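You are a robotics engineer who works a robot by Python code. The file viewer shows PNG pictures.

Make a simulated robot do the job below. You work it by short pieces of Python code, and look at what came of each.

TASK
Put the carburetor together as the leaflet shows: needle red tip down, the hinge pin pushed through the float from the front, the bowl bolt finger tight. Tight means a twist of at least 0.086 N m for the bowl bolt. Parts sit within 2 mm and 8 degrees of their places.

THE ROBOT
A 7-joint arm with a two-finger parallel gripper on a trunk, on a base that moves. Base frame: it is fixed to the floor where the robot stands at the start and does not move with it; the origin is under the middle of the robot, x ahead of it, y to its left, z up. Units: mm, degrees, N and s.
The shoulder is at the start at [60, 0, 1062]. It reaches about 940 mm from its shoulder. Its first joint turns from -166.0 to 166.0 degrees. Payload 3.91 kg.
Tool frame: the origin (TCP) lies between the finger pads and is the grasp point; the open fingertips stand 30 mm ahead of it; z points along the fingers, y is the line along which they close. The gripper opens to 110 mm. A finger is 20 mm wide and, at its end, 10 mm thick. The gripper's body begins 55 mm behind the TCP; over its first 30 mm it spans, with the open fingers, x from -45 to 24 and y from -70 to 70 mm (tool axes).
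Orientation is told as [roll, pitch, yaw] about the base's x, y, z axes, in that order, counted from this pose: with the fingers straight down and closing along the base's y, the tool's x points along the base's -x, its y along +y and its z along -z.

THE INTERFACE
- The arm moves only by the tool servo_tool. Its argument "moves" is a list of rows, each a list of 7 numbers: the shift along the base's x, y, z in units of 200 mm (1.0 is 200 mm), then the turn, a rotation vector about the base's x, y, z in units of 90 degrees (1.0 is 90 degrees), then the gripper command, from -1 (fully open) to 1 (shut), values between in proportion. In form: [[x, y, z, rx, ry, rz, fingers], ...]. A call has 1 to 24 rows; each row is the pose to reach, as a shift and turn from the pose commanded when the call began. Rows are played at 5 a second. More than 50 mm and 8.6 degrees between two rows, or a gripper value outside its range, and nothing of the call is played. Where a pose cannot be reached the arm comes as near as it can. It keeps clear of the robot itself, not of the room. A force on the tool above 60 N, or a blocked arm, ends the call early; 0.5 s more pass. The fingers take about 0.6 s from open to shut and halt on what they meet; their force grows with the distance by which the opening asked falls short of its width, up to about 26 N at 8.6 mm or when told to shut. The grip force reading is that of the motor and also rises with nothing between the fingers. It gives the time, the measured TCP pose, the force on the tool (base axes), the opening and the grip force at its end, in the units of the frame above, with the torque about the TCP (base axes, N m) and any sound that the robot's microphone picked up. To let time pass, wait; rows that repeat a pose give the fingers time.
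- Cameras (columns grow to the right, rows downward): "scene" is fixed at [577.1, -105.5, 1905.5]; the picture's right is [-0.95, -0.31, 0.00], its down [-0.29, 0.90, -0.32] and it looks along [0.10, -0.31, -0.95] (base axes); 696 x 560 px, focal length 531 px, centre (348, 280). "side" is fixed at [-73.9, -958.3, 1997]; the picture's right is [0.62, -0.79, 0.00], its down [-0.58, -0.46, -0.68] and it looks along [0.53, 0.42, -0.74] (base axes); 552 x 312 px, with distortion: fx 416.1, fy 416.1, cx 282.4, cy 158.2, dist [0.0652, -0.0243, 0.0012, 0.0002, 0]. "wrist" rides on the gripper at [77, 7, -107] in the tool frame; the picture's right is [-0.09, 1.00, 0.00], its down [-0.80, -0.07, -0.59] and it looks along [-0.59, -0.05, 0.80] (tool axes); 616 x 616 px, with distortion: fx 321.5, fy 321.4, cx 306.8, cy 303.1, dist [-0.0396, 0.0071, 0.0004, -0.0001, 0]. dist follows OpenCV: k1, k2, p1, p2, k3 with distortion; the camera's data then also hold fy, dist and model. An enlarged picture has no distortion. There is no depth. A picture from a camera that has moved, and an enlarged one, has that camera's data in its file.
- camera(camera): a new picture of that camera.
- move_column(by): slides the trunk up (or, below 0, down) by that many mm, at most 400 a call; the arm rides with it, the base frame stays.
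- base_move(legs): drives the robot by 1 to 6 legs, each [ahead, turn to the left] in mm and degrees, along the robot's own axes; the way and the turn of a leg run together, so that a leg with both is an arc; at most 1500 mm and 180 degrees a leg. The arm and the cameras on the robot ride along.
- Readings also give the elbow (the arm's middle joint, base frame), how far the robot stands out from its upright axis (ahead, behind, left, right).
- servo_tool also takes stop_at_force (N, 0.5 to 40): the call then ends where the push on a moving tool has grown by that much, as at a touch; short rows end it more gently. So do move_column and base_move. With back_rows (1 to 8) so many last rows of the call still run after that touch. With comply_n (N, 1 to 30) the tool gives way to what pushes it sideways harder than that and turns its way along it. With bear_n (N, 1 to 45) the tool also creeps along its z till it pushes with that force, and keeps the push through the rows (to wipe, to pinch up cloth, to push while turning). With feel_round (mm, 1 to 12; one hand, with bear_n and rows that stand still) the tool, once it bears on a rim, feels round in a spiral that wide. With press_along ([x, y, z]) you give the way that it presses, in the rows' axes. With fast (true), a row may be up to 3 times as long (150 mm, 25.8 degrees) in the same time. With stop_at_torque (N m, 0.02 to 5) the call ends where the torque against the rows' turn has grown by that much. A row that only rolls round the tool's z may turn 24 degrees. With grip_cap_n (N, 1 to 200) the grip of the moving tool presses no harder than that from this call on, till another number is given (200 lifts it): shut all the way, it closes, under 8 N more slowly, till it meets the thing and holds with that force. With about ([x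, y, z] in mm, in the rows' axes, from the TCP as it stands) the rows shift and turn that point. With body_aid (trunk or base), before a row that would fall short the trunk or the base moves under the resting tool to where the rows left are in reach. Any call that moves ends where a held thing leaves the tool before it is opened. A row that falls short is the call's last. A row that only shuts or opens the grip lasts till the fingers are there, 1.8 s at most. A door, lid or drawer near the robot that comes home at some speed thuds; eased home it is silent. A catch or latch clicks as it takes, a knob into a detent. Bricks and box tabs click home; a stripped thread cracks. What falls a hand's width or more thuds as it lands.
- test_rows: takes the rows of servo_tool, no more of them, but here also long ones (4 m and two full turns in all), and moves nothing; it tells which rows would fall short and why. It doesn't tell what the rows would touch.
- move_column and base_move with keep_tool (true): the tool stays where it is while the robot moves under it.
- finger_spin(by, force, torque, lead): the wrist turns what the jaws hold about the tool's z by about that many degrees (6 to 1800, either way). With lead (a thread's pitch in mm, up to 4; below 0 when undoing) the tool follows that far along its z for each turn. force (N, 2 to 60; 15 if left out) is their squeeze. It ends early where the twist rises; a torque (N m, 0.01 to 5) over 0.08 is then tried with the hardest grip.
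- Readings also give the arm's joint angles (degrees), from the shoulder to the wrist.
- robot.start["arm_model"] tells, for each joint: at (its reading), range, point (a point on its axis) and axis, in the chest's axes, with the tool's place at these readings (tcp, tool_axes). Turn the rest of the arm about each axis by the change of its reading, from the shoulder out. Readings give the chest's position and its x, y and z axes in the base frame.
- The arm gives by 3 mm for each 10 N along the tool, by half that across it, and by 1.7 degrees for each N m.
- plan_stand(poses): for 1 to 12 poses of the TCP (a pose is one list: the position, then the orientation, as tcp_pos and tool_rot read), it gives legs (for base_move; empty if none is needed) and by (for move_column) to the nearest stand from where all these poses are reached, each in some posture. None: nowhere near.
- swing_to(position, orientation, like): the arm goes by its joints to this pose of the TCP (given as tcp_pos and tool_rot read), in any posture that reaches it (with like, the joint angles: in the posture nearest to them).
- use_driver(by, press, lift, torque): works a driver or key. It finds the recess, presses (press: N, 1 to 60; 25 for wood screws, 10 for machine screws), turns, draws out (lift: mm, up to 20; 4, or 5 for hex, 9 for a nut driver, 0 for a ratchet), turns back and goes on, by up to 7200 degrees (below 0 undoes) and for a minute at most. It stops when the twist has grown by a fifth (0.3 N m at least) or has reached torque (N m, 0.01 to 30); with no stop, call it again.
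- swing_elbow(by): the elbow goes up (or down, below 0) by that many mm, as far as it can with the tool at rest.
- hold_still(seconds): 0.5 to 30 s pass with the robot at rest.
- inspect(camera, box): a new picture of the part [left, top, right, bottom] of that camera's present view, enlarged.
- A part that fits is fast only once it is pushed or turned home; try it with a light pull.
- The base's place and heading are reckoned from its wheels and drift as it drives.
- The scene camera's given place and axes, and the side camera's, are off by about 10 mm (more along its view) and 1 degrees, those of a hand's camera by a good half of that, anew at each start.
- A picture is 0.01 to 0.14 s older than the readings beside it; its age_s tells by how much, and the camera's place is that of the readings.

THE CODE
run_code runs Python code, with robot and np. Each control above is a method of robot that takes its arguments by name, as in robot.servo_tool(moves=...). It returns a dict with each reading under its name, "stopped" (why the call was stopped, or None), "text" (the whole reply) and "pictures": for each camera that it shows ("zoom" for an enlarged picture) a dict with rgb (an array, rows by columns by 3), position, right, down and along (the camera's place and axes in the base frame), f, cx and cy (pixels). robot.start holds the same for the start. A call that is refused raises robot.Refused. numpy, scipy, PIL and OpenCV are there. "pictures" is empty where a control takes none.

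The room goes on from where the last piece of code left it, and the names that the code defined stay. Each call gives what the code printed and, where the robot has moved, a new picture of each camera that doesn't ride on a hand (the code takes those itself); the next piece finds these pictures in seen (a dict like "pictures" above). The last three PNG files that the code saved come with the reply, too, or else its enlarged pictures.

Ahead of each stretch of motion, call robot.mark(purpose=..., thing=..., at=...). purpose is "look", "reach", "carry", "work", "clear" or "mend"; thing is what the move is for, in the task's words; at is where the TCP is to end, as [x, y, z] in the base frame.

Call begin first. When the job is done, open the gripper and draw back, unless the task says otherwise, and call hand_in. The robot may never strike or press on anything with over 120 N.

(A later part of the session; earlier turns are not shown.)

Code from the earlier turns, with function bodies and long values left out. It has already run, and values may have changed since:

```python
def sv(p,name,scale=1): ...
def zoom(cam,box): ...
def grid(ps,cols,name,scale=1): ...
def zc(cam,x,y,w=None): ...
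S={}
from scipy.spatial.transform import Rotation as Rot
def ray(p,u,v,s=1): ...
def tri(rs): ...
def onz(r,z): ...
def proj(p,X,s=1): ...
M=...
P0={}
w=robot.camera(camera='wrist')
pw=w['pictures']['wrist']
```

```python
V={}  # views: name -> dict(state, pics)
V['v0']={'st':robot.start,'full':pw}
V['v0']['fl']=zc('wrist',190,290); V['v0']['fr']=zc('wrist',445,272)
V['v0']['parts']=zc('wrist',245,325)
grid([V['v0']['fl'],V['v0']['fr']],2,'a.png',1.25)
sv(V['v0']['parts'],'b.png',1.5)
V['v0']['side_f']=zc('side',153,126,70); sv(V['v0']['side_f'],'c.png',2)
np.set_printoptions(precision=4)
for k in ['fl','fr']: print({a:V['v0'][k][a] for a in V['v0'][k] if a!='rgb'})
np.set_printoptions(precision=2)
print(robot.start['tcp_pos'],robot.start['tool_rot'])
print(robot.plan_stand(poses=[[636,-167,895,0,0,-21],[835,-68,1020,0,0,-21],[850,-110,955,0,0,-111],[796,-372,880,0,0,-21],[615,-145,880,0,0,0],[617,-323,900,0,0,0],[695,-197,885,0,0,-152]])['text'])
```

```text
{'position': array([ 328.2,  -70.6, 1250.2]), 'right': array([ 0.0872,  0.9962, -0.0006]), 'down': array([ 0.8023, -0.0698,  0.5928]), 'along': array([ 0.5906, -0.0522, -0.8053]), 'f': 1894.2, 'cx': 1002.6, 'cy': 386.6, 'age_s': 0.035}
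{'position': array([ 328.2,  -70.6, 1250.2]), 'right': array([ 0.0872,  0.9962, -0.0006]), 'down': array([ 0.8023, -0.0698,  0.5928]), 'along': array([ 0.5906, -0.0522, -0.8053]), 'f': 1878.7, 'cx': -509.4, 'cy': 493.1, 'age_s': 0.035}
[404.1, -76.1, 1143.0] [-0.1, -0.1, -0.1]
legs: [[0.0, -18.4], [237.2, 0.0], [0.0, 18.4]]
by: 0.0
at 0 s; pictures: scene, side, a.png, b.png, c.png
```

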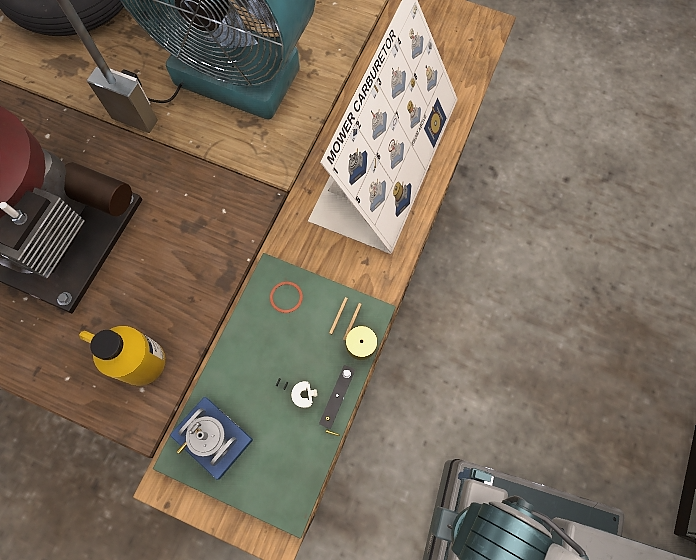

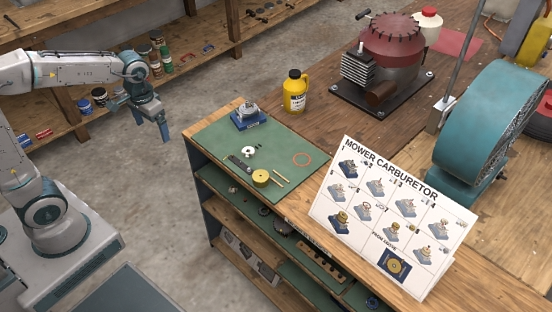

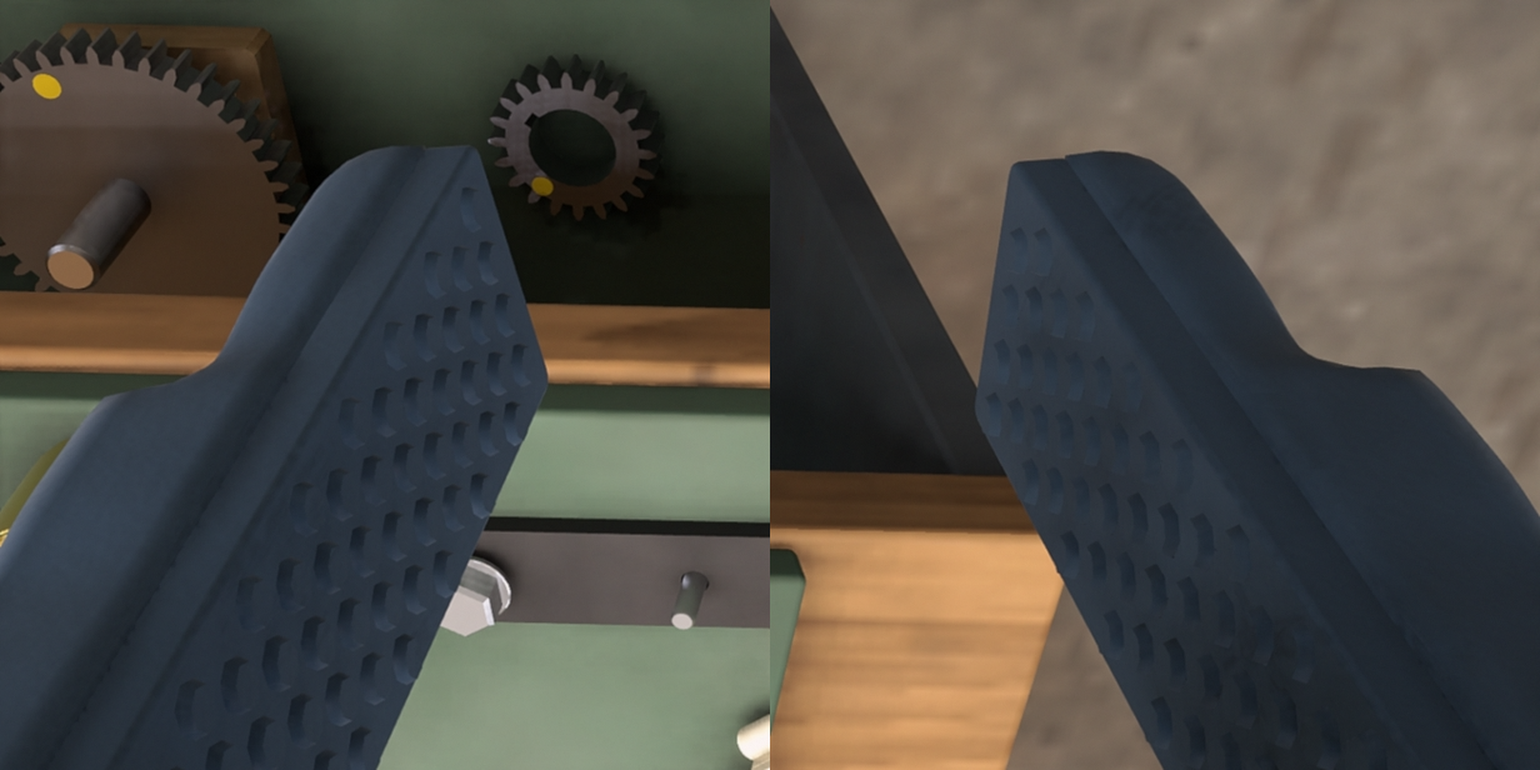

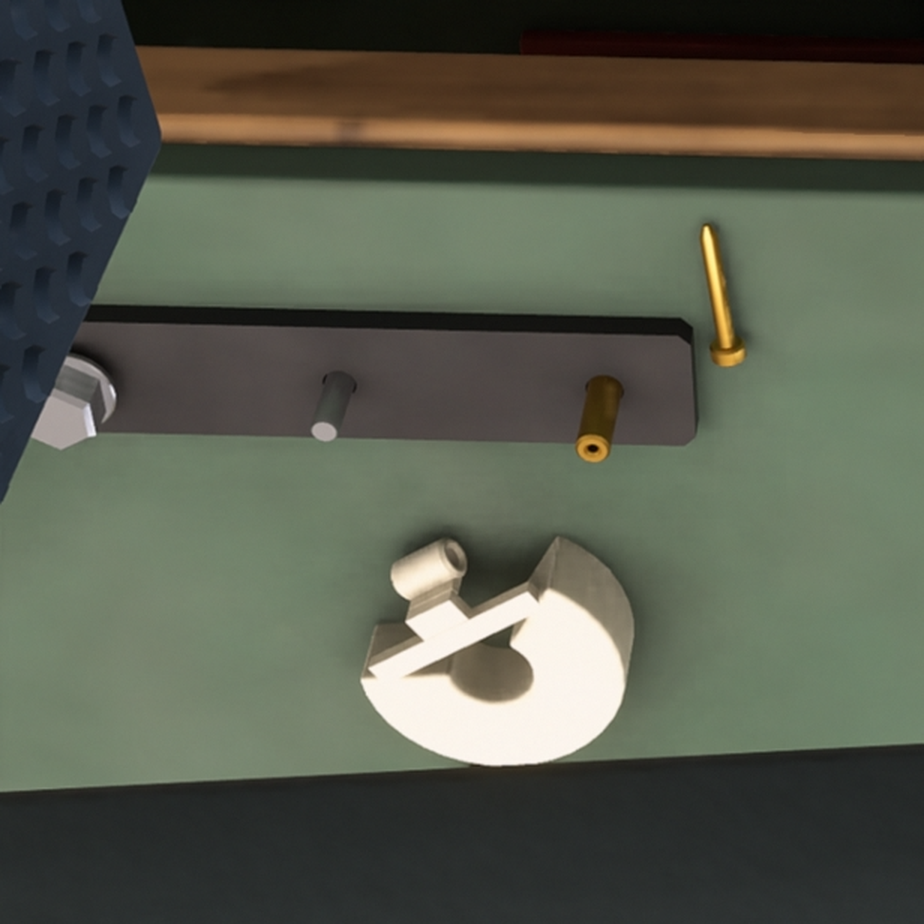

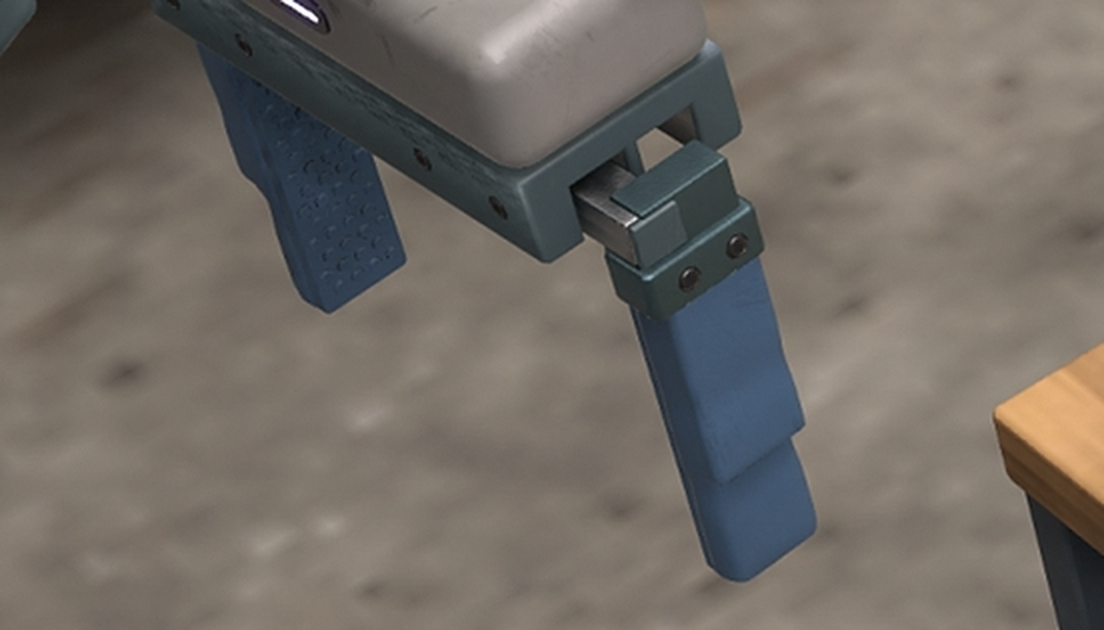

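```python
robot.mark(purpose='reach',thing='jet tube',at=[636,-167,897])
r=robot.base_move(legs=[[220,0]]); print(r['text'])
last=r
V['v1']={'st':r,'full':robot.camera(camera='wrist')['pictures']['wrist']}
sv(V['v1']['full'],'a.png',1.5)
```

```text
clock: 1.9
tcp_pos: [616.5, -78.3, 1141.5]
tool_rot: [-0.1, -0.1, -0.2]
contact_force: [0.1, 0.2, 0.2]
torque: [-0.02, 0.07, -0.03]
grip_width: 109.8
finger_force: 0.0
joint angles: [9.9, -3.5, -2.6, 115.5, -0.2, 68.1, -12.4]
elbow: [284.4, -3.7, 1441.5]
trunk travel left (down, up): [-507.0, 103.0]
robot x, y, heading: [208.1, -1.1, 0.0]
stands out: [452.0, 250.0, 258.0, 258.0]
chest position: [211.9, 0.0, 1062.4]
chest axes: [[1.0, -0.0025, -0.0004], [0.0025, 1.0, 0.0], [0.0004, 0.0, 1.0]]
at 2 s; pictures: scene, side, a.png
```

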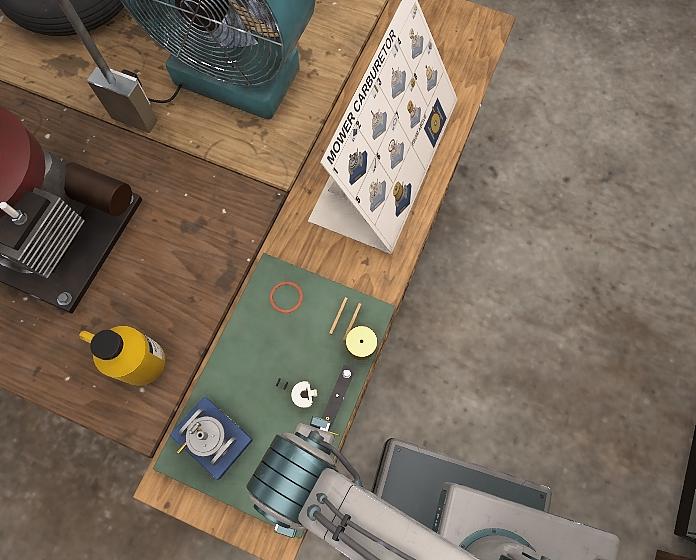

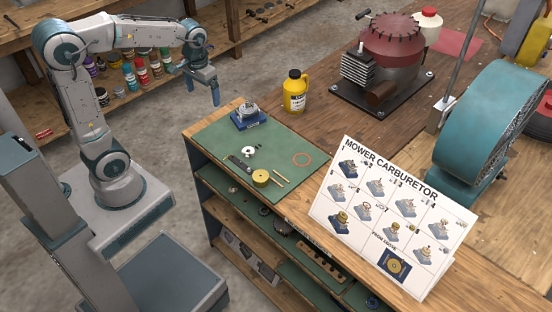

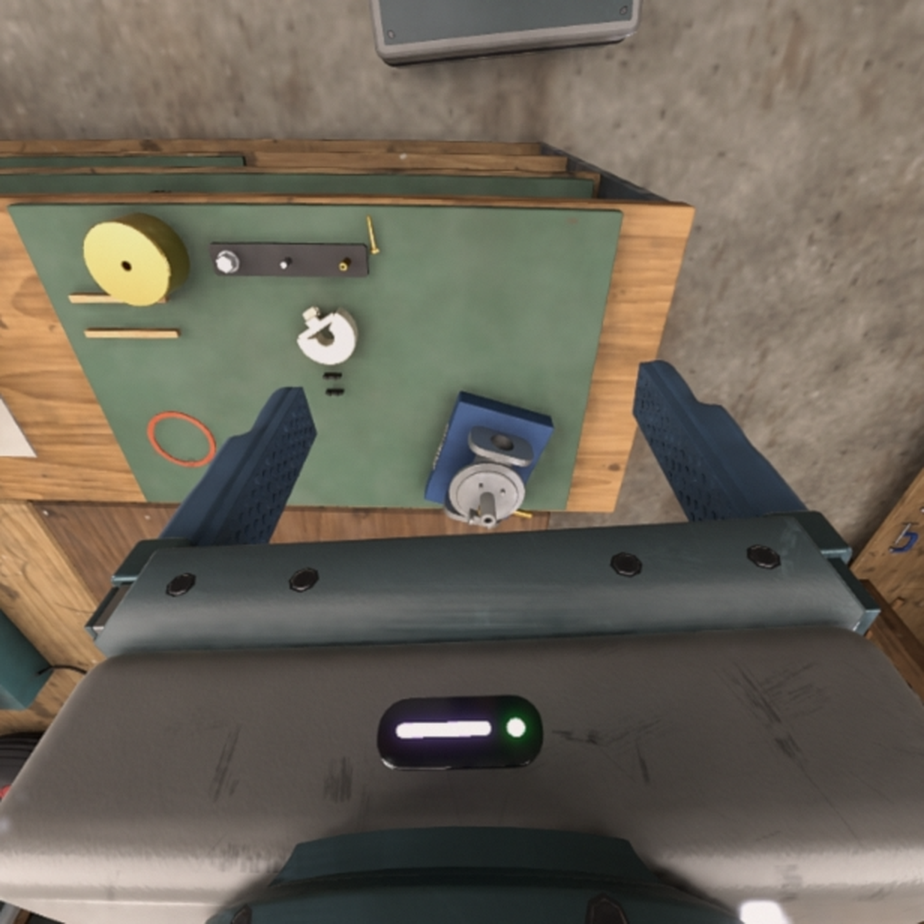

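```python
v=V['v1']
v['body']=zc('wrist',326,308); v['parts']=zc('wrist',222,195,110); v['bowl']=zc('wrist',110,180,120)
v['gask']=zc('wrist',120,265,110)
v['side_f']=zc('side',201,88,70)
sv(v['body'],'a.png',2); sv(v['parts'],'b.png',2); grid([v['bowl'],v['gask'],v['side_f']],2,'c.png',1.25)
print(v['body']['position'],v['full']['position'])
```

```text
[ 539.8  -70.8 1251.4] [ 539.8  -70.8 1251.4]
at 2 s; pictures: a.png, b.png, c.png
```

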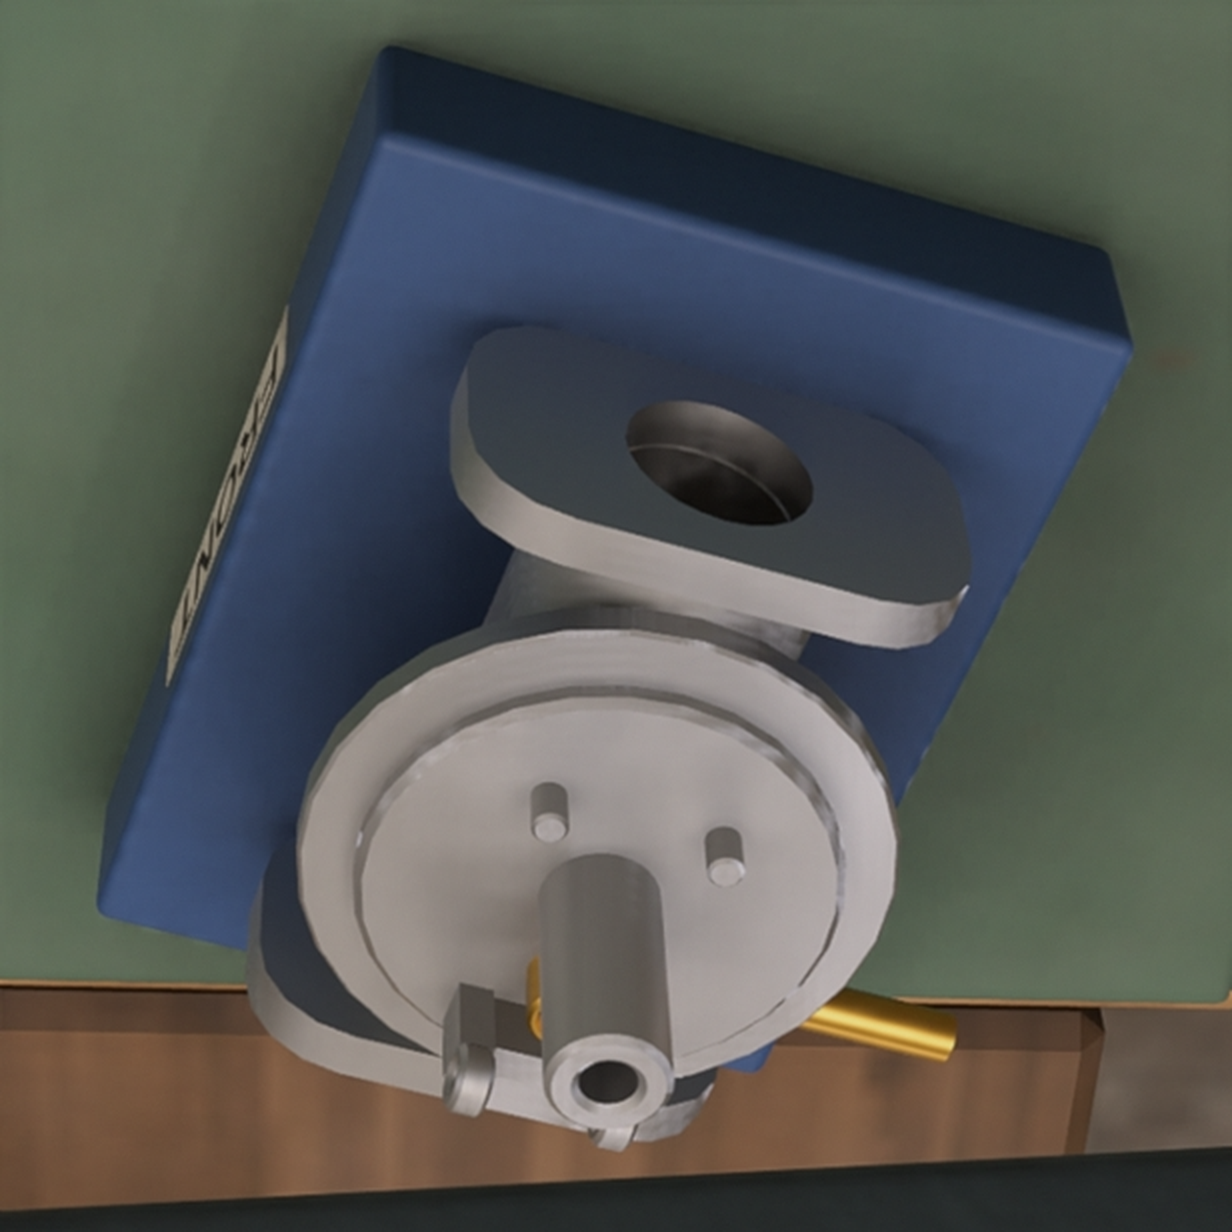

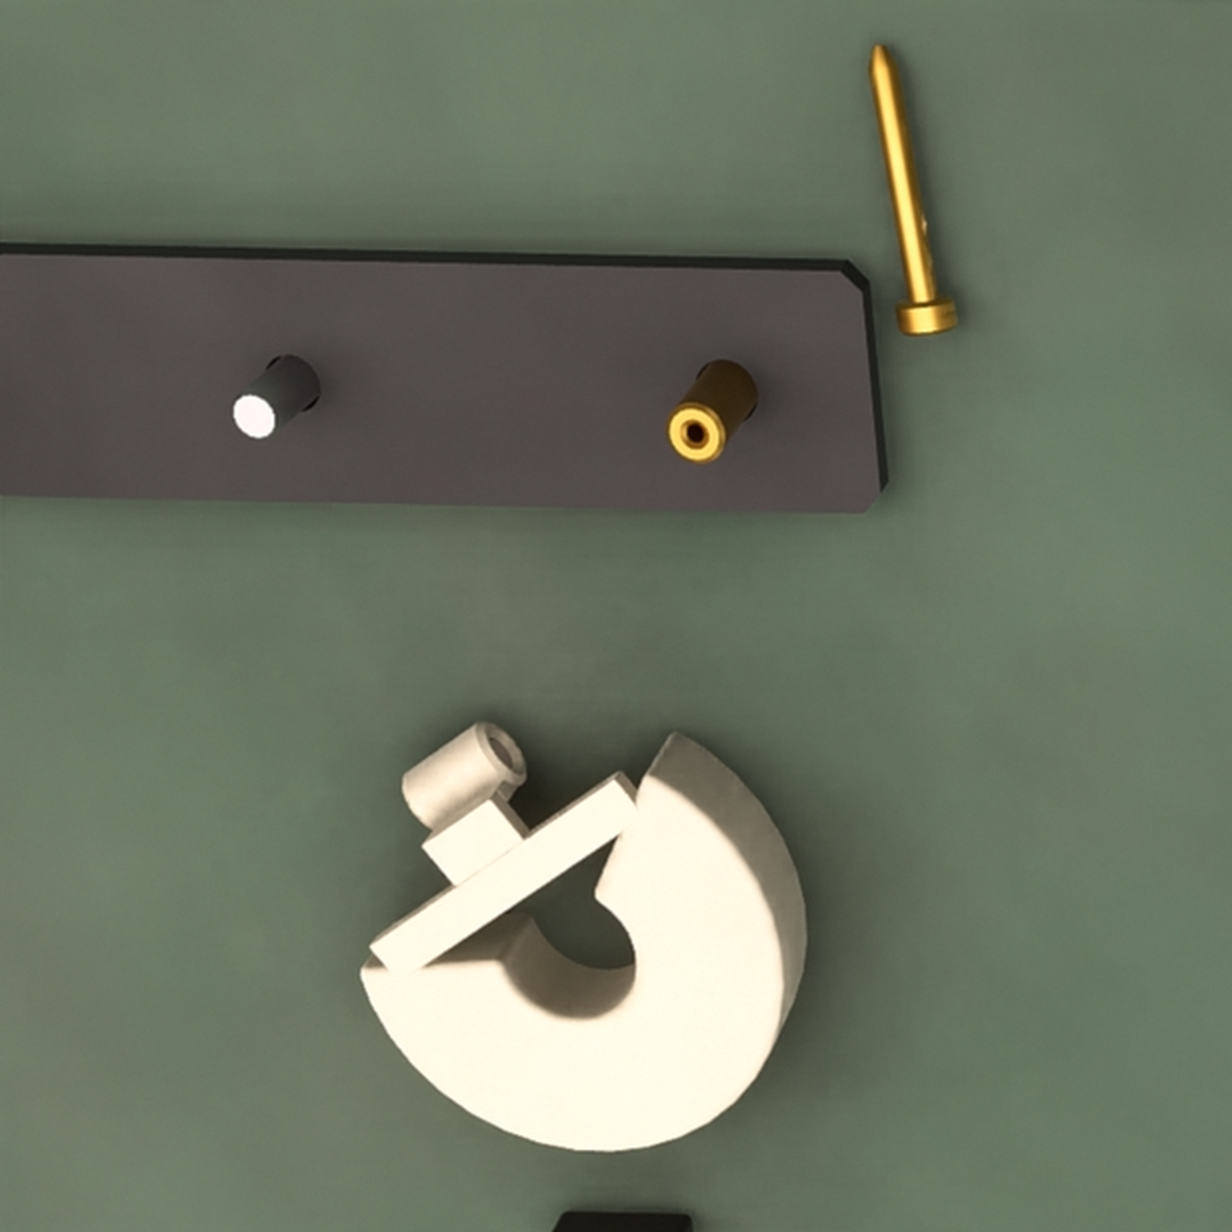

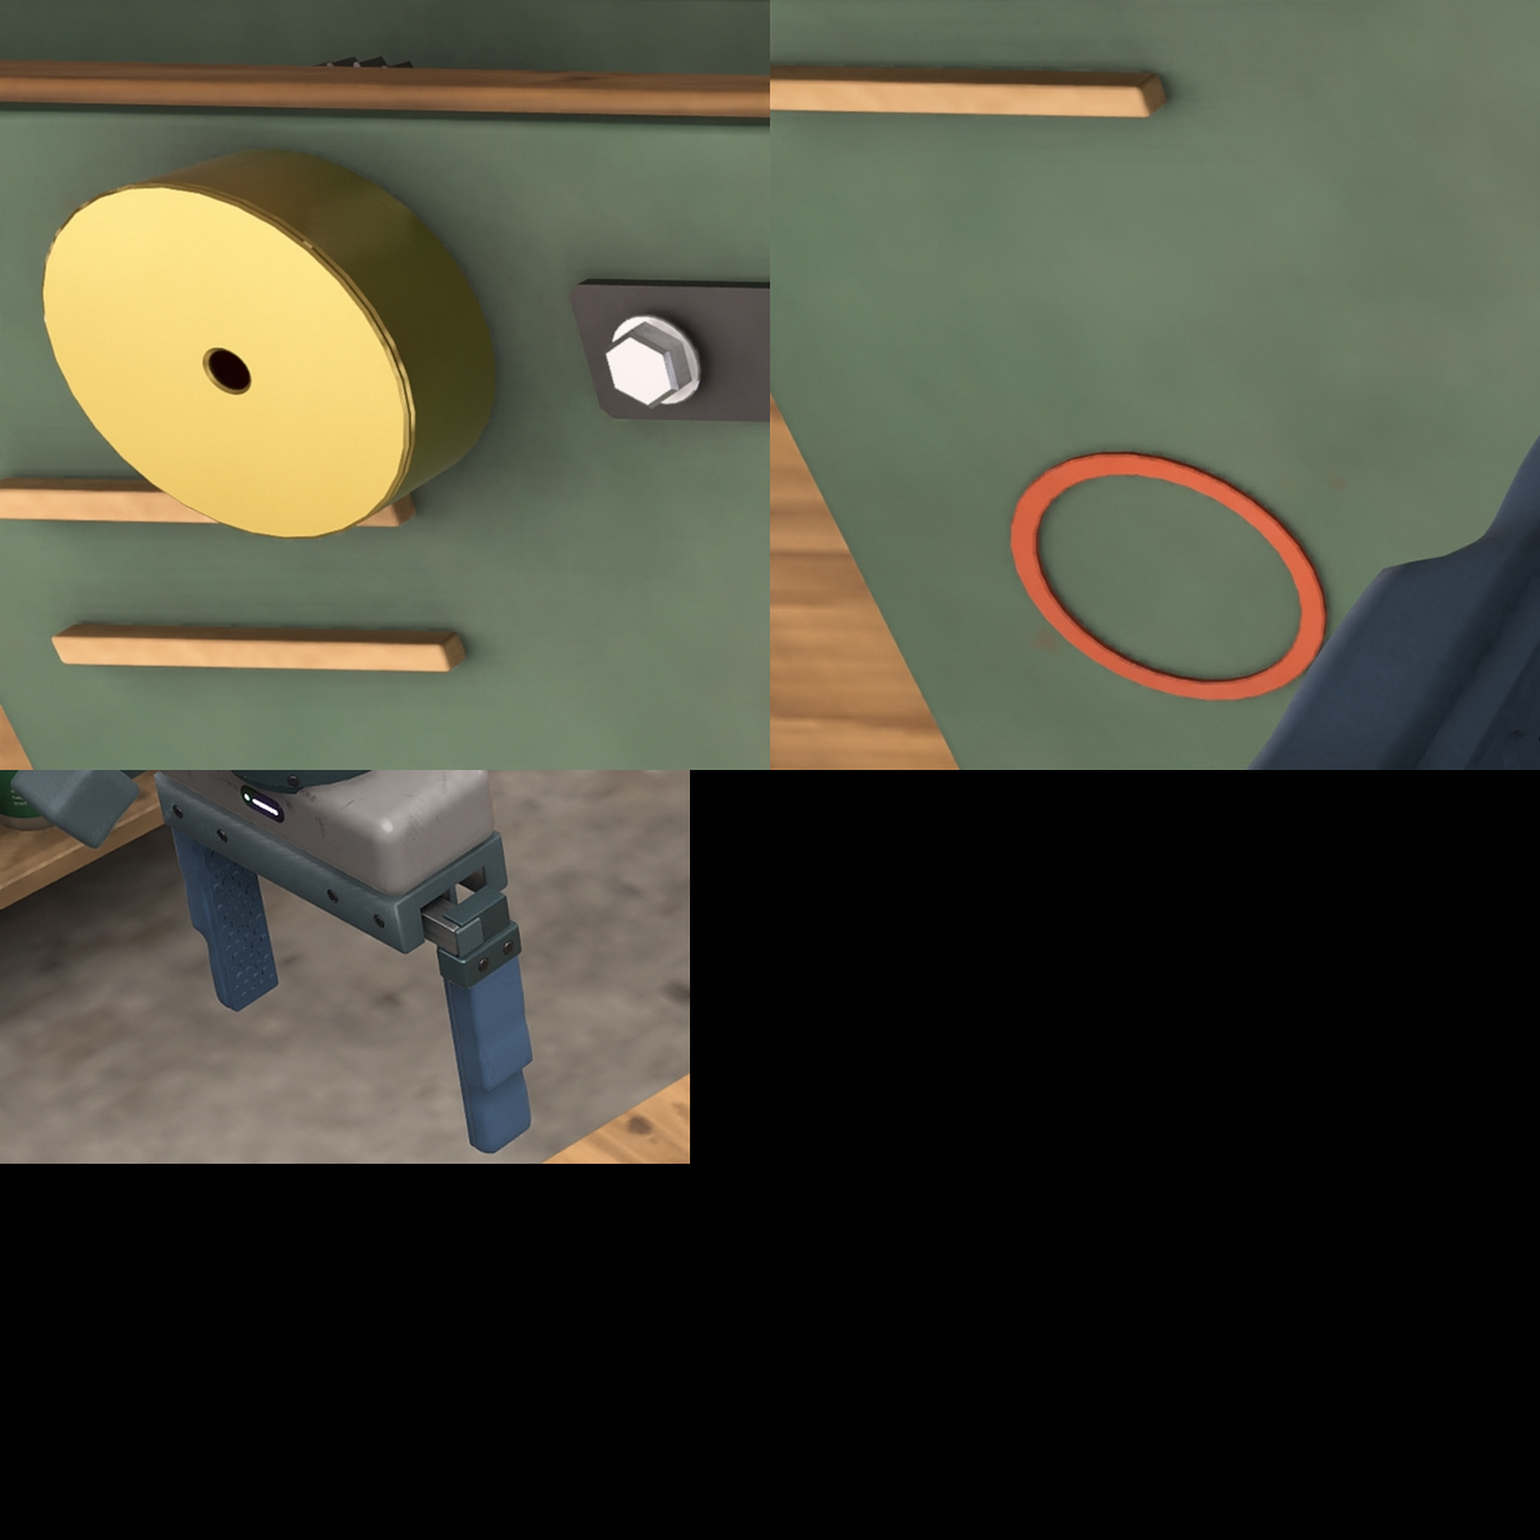

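```python
from scipy.optimize import least_squares
R0=np.diag([-1.,1,-1])
def Rtool(rpy): return Rot.from_euler('xyz',rpy,degrees=True).as_matrix()@R0
def camR(p):
    A=np.array([p['right'],p['down'],p['along']]).T
    u,_,vt=np.linalg.svd(A); return u@vt
Rt0=Rtool(robot.start['tool_rot'])
HE_R0=Rt0.T@camR(pw); HE_t0=Rt0.T@(pw['position']-np.array(robot.start['tcp_pos']))
print(HE_t0,HE_R0.T)
def toolpose_from_pic(p):
    Rt=camR(p)@HE_R0.T; return Rt,p['position']-Rt@HE_t0
def rv(x): return Rot.from_rotvec(np.radians(x)).as_matrix()
def nrm(p,u,v,s=1): return np.array([(u/s-p['cx'])/p['f'],(v/s-p['cy'])/p['f']])
OBS=[]   # (cam, view, pointname, normalized xy, sigma)
def ob(cam,view,p,s,d,sig=1.0):
    for k,(u,w) in d.items(): OBS.append((cam,view,k,nrm(p,u,w,s),sig/p['f']))
for k,vv in M.items():
    if k in('earF','earB','pinhead','barrel','fl1','fl2','baseFL','baseFR','baseBL'): sg=2
    else: sg=0.8
    for a,u,w_ in vv: ob('scene' if a.startswith('sc') else 'side',None,S[a],2,{k:(u,w_)},sg)
v=V['v0']
ob('wrist','v0',v['fl'],1.25,{'F+-':(473,144),'F--':(549,380)},1)
ob('wrist','v0',v['fr'],1.25,{'F++':(242,162),'F-+':(204,409)},1)
ob('side','v0',v['side_f'],2,{'F++':(329,314),'F-+':(406,263)},1)
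ob('wrist','v0',v['parts'],1.5,{'jet':(593,448),'needle':(324,431),'pintip':(706,225)},1)
ob('wrist','v0',v['parts'],1.5,{'pinhead':(728,354),'barrel':(429,569)},2)
v=V['v1']
ob('wrist','v1',v['body'],2,{'post':(609,1084),'stud1':(549,828),'stud2':(726,872)},0.8)
ob('wrist','v1',v['body'],2,{'baseFL':(385,136),'baseBL':(1129,347),'baseFR':(100,911),'earF':(468,1079)},2)
ob('wrist','v1',v['parts'],2,{'jet':(695,433),'needle':(254,416),'pintip':(879,46)},0.8)
ob('wrist','v1',v['parts'],2,{'pinhead':(926,316),'barrel':(464,777),'fl1':(361,969),'fl2':(645,776)},2)
ob('wrist','v1',v['bowl'],1.25,{'bowl':(227,371),'bolt':(638,371),'stick1a':(434,657),'stick1b':(68,650)},1)
ob('wrist','v1',v['gask'],1.25,{'gask':(1168-770,580)},3)
ob('side','v1',v['side_f'],1.25,{'F++':(237,1012-770),'F-+':(278,985-770)},1)
V['v0']['w']=109.8;V['v1']['w']=109.8
V['v0']['sig']=[10,5,1,0.15,0.15,0.7]
PTS=dict(P0)
CAL={}
SIGT=[0.6,0.6,0.6,0.1,0.1,0.1]
EXTRA=[]
def solveBA(verbose=True):
    views=sorted({o[1] for o in OBS if o[1]})
    names=sorted({o[2] for o in OBS if o[2][0]!='F'})
    fixed={'scene':S['sc_body'],'side':S['side_body']}
    T0={k:toolpose_from_pic(V[k]['full']) for k in views}
    fR={c:camR(fixed[c]) for c in fixed}
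    def unpack(x):
        C={}
        C['HE']=(rv(x[3:6])@HE_R0,HE_t0+x[0:3])
        for i,c in enumerate(['scene','side']): C[c]=(rv(x[9+6*i:12+6*i])@fR[c],fixed[c]['position']+x[6+6*i:9+6*i])
        C['fg']=x[18:21]
        for i,k in enumerate(views): C[k]=(rv(x[24+6*i:27+6*i])@T0[k][0],T0[k][1]+x[21+6*i:24+6*i])
        n=21+6*len(views)
        C['pts']={k:x[n+3*i:n+3*i+3] for i,k in enumerate(names)}
        return C
    def obsres(C):
        res=[]
        for cam,view,k,xy,sg in OBS:
            if k[0]=='F':
                sx=1 if k[1]=='+' else -1; sy=1 if k[2]=='+' else -1
                X=C[view][1]+C[view][0]@np.array([sx*(10+C['fg'][0]),sy*(V[view]['w']/2+C['fg'][1]),30+C['fg'][2]])
            else: X=C['pts'][k]
            if cam=='wrist': Rc=C[view][0]@C['HE'][0]; tc=C[view][1]+C[view][0]@C['HE'][1]
            else: Rc,tc=C[cam]
            q=Rc.T@(X-tc); res.append((q[:2]/q[2]-xy)/sg)
        return np.array(res)
    def f(x):
        C=unpack(x)
        res=[obsres(C).ravel(),x[0:3]/4,x[3:6]/0.5,x[6:9]/12,x[9:12]/0.8,x[12:15]/12,x[15:18]/0.8,x[18:21]/np.array([0.5,0.3,0.1])]
        for i,k in enumerate(views): res.append(x[21+6*i:27+6*i]/np.array(V[k].get('sig',SIGT)))
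        for e in EXTRA: res.append(np.atleast_1d(e(C)))
        return np.concatenate(res)
    x0=np.concatenate([np.zeros(21+6*len(views))]+[PTS[k] for k in names])
    s=least_squares(f,x0,x_scale='jac')
    C=unpack(s.x); CAL.update(C); PTS.update(C['pts'])
    cov=np.linalg.inv(s.jac.T@s.jac); sd=np.sqrt(np.diag(cov))
    if verbose:
        print('cost',2*s.cost,'n',len(s.fun)-len(s.x))
        print('HE',s.x[:6],sd[:6]);print('scene',s.x[6:12]);print('side',s.x[12:18]);print('fg',s.x[18:21],sd[18:21])
        for i,k in enumerate(views): print(k,s.x[21+6*i:27+6*i],C[k][1])
        n=21+6*len(views)
        for i,k in enumerate(names): print(k,PTS[k],sd[n+3*i:n+3*i+3])
        rr=obsres(C)
        for o,e in zip(OBS,rr):
            if np.linalg.norm(e)>2: print('big',o[:3],e)
    return C
EXTRA.append(lambda C:np.array([C['pts']['stud1'][2]-C['pts']['stud2'][2],C['pts']['baseFL'][2]-C['pts']['baseFR'][2],C['pts']['baseFL'][2]-C['pts']['baseBL'][2],C['pts']['stick1a'][2]-C['pts']['stick1b'][2],C['pts']['earF'][2]-C['pts']['earB'][2]])/0.2)
C=solveBA()
```

```text
[  75.72    5.18 -107.34] [[-0.09  1.   -0.  ]
 [-0.8  -0.07 -0.59]
 [-0.59 -0.05  0.81]]
cost 74.18314423606242 n 91
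HE [ 5.26 -0.37 -3.75  0.55 -0.15 -0.07] [0.67 0.71 0.77 0.2  0.22 0.11]
scene [-10.67  -3.18 -10.29   0.13  -0.01  -1.05]
side [-0.08  4.42 -1.28  0.1  -0.14  0.18]
fg [-0.49  0.08  0.  ] [0.07 0.27 0.1 ]
v0 [ 1.61  2.39  0.41 -0.02 -0.05 -0.04] [ 405.71  -73.71 1143.41]
v1 [ 0.02 -0.04 -0.12 -0.04  0.03  0.02] [ 615.82  -76.42 1144.15]
barrel [ 661.84 -206.85  877.45] [1.54 1.28 2.55]
baseBL [780.06 -12.27 892.23] [2.02 1.39 2.63]
baseFL [745.67 -93.29 892.25] [1.81 1.16 2.62]
baseFR [ 854.92 -139.01  892.26] [2.52 1.37 2.63]
bolt [ 615.16 -258.23  887.91] [1.38 1.4  2.41]
bowl [ 605.2  -321.65  904.49] [1.4  1.68 2.41]
earB [838.71 -75.86 950.08] [2.24 1.23 2.32]
earF [831.9  -91.38 950.08] [2.21 1.15 2.32]
fl1 [ 679.94 -221.45  885.25] [1.6  1.34 2.59]
fl2 [ 660.64 -184.08  885.92] [1.5  1.19 2.56]
gask [ 777.01 -371.45  872.21] [2.18 2.13 2.87]
jet [ 624.66 -168.83  891.93] [1.32 1.06 2.3 ]
needle [ 619.92 -213.58  888.74] [1.35 1.21 2.36]
pinhead [ 619.58 -147.07  874.8 ] [1.38 1.07 2.51]
pintip [ 594.75 -147.2   872.31] [1.3  1.03 2.42]
post [817.04 -75.72 967.04] [2.02 1.06 2.07]
seat [828.2  -80.32 945.4 ] [2.14 1.14 2.29]
stick1a [ 668.29 -326.06  877.89] [1.65 1.77 2.68]
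stick1b [ 660.47 -402.25  877.72] [1.71 2.19 2.69]
stick2b [ 630.23 -399.43  878.43] [1.64 2.15 2.74]
stud1 [802.1  -80.26 943.25] [1.98 1.08 2.19]
stud2 [809.87 -61.77 943.24] [2.03 1.12 2.2 ]
big ('scene', None, 'stick1a') [ 1.45 -3.77]
big ('side', None, 'stick1a') [-1.96  0.42]
big ('scene', None, 'stick1b') [-1.57  2.39]
big ('wrist', 'v1', 'stick1a') [ 3.28 -0.37]
big ('wrist', 'v1', 'stick1b') [-2.41  0.2 ]
at 2 s; pictures: none, as the robot has not moved
```

```python
def G(w): return float(np.clip(1-2*w/110,-1,1))
gcmd=-1.0
def brief(r):
    print({k:r.get(k) for k in ['clock','tcp_pos','tool_rot','contact_force','torque','grip_width','finger_force','stopped']}, 'j',r.get('joint angles'),'chest',r.get('chest position'))
    known=('clock','tcp_pos','tool_rot','contact_force','torque','grip_width','finger_force','joint angles','elbow','trunk','robot x','stands out','chest')
    for l in r['text'].splitlines():
        if not l.startswith(known): print('  |',l)
def servo(rows,quiet=False,**kw):
    global last,gcmd
    r=robot.servo_tool(moves=[[float(a) for a in q] for q in rows],**kw); last=r; gcmd=rows[-1][6]
    if not quiet: brief(r)
    return r
def path_rows(wps,rot=(0,0,0),g=None,vmax=38,rmax=8.2,rad=30,rot_span=(0,1),g_span=(0,1),nmin=3):
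    # wps: shifts from the present pose; corners rounded
    pts=[np.zeros(3)]+[np.array(w,float) for w in wps]
    dense=[pts[0]]
    for i in range(1,len(pts)-1):
        a,b,c=pts[i-1],pts[i],pts[i+1]
        la,lc=np.linalg.norm(a-b),np.linalg.norm(c-b)
        p=b+(a-b)/la*min(rad,la/2); q=b+(c-b)/lc*min(rad,lc/2)
        for t in np.linspace(0,1,12): dense.append((1-t)**2*p+2*t*(1-t)*b+t*t*q)
    dense.append(pts[-1]); dense=np.array(dense)
    s=np.r_[0,np.cumsum(np.linalg.norm(np.diff(dense,axis=0),axis=1)+1e-9)];L=s[-1]
    rot=np.array(rot,float); g1=gcmd if g is None else g
    def prof(t,a=0.25):
        t=np.clip(t,0,1);vm=1/(1-a)
        return np.where(t<a,vm*t*t/(2*a),np.where(t>1-a,1-vm*(1-t)**2/(2*a),vm*(t-a/2)))
    for n in range(nmin,73):
        t=np.arange(1,n+1)/n
        P=np.array([np.interp(prof(t)*L,s,dense[:,k]) for k in range(3)]).T
        A=prof((t-rot_span[0])/(rot_span[1]-rot_span[0]),0.12)[:,None]*rot
        if np.linalg.norm(np.diff(np.r_[[np.zeros(3)],P],axis=0),axis=1).max()<=vmax and np.linalg.norm(np.diff(np.r_[[np.zeros(3)],A],axis=0),axis=1).max()<=rmax: break
    gg=gcmd+(g1-gcmd)*np.clip((t-g_span[0])/(g_span[1]-g_span[0]),0,1)
    return [list(P[i]/200)+list(A[i]/90)+[gg[i]] for i in range(n)]
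def view(name,w=None):
    r=robot.camera(camera='wrist'); V[name]={'st':last,'full':r['pictures']['wrist'],'w':last['grip_width']}
    return V[name]
def yaw_of(Rt): return Rot.from_matrix(Rt@R0.T).as_euler('xyz',degrees=True)
def rot_to(Rcur,rpy): return np.degrees(Rot.from_matrix(Rtool(rpy)@Rcur.T).as_rotvec())
Rc,tc=CAL['v1']
tgt=np.array([624.7,-168.8,955])
robot.mark(purpose='reach',thing='jet tube',at=[625,-169,913])
rows=path_rows([tgt+[0,0,50]-tc,tgt-tc],rot_to(Rc,[0,0,-6]),G(26),g_span=(0,0.7));print(len(rows))
r=servo(rows)
v=view('v2'); sv(v['full'],'a.png',1.5); print(toolpose_from_pic(v['full'])[1])
```

```text
8
{'clock': 4.0, 'tcp_pos': [625.0, -171.3, 954.0], 'tool_rot': [0.0, 0.2, -5.9], 'contact_force': [0.2, -0.1, 0.0], 'torque': [0.02, 0.02, 0.01], 'grip_width': 26.2, 'finger_force': 0.1, 'stopped': None} j [18.0, 17.7, -8.6, 125.0, 4.2, 37.7, -23.7] chest [211.7, 0.0, 1062.4]
  | joints allow a turn about the tool's z of: [250.0, -210.0]
[ 624.28 -169.15  953.52]
at 4 s; pictures: scene, side, a.png
```

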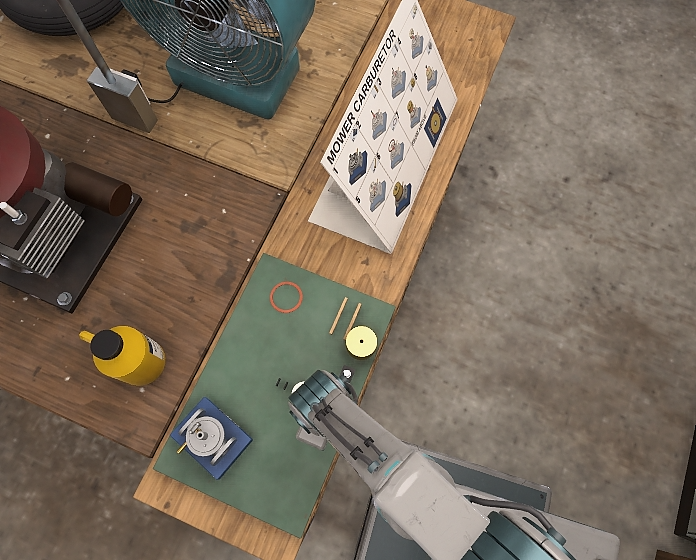

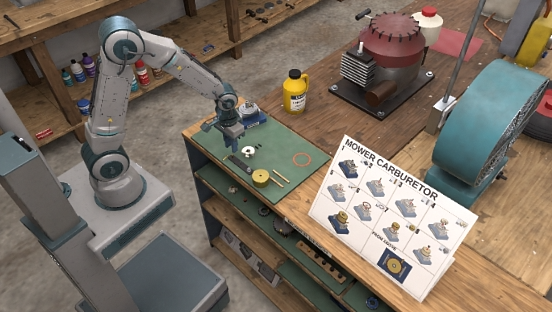

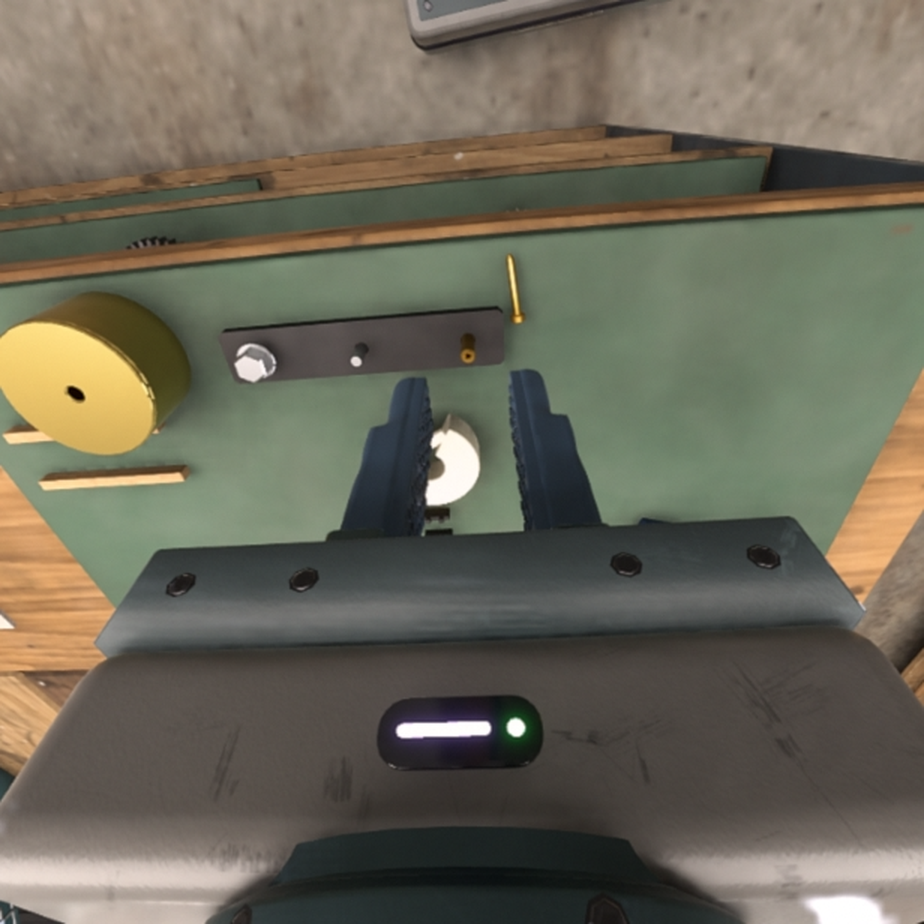

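```python
v=V['v2']
v['f']=zc('wrist',313,255); v['pin']=zc('wrist',335,205); v['nb']=zc('wrist',203,240,115); v['bowl']=zc('wrist',75,275,140)
v['side_f']=zc('side',236,152,60)
sv(v['f'],'a.png',2); grid([v['pin'],v['nb'],v['bowl']],2,'b.png',1.25); sv(v['side_f'],'c.png',2)
print(v['f']['position'],v['full']['position'])
for k in ['v0','v1','v2']:
    st=V[k]['st'];Rt=Rtool(st['tool_rot']);p=V[k]['full']
    print(Rt.T@(p['position']-np.array(st['tcp_pos'])),np.degrees(Rot.from_matrix(Rt.T@camR(p)@HE_R0.T).as_rotvec()))
```

```text
[ 549.6 -155.9 1060.9] [ 549.6 -155.9 1060.9]
[  75.72    5.18 -107.34] [0. 0. 0.]
[  76.53    7.04 -110.05] [-0.1  -0.06  0.1 ]
[  76.96    7.57 -106.63] [ 0.09 -0.17  0.12]
at 4 s; pictures: a.png, b.png, c.png
```

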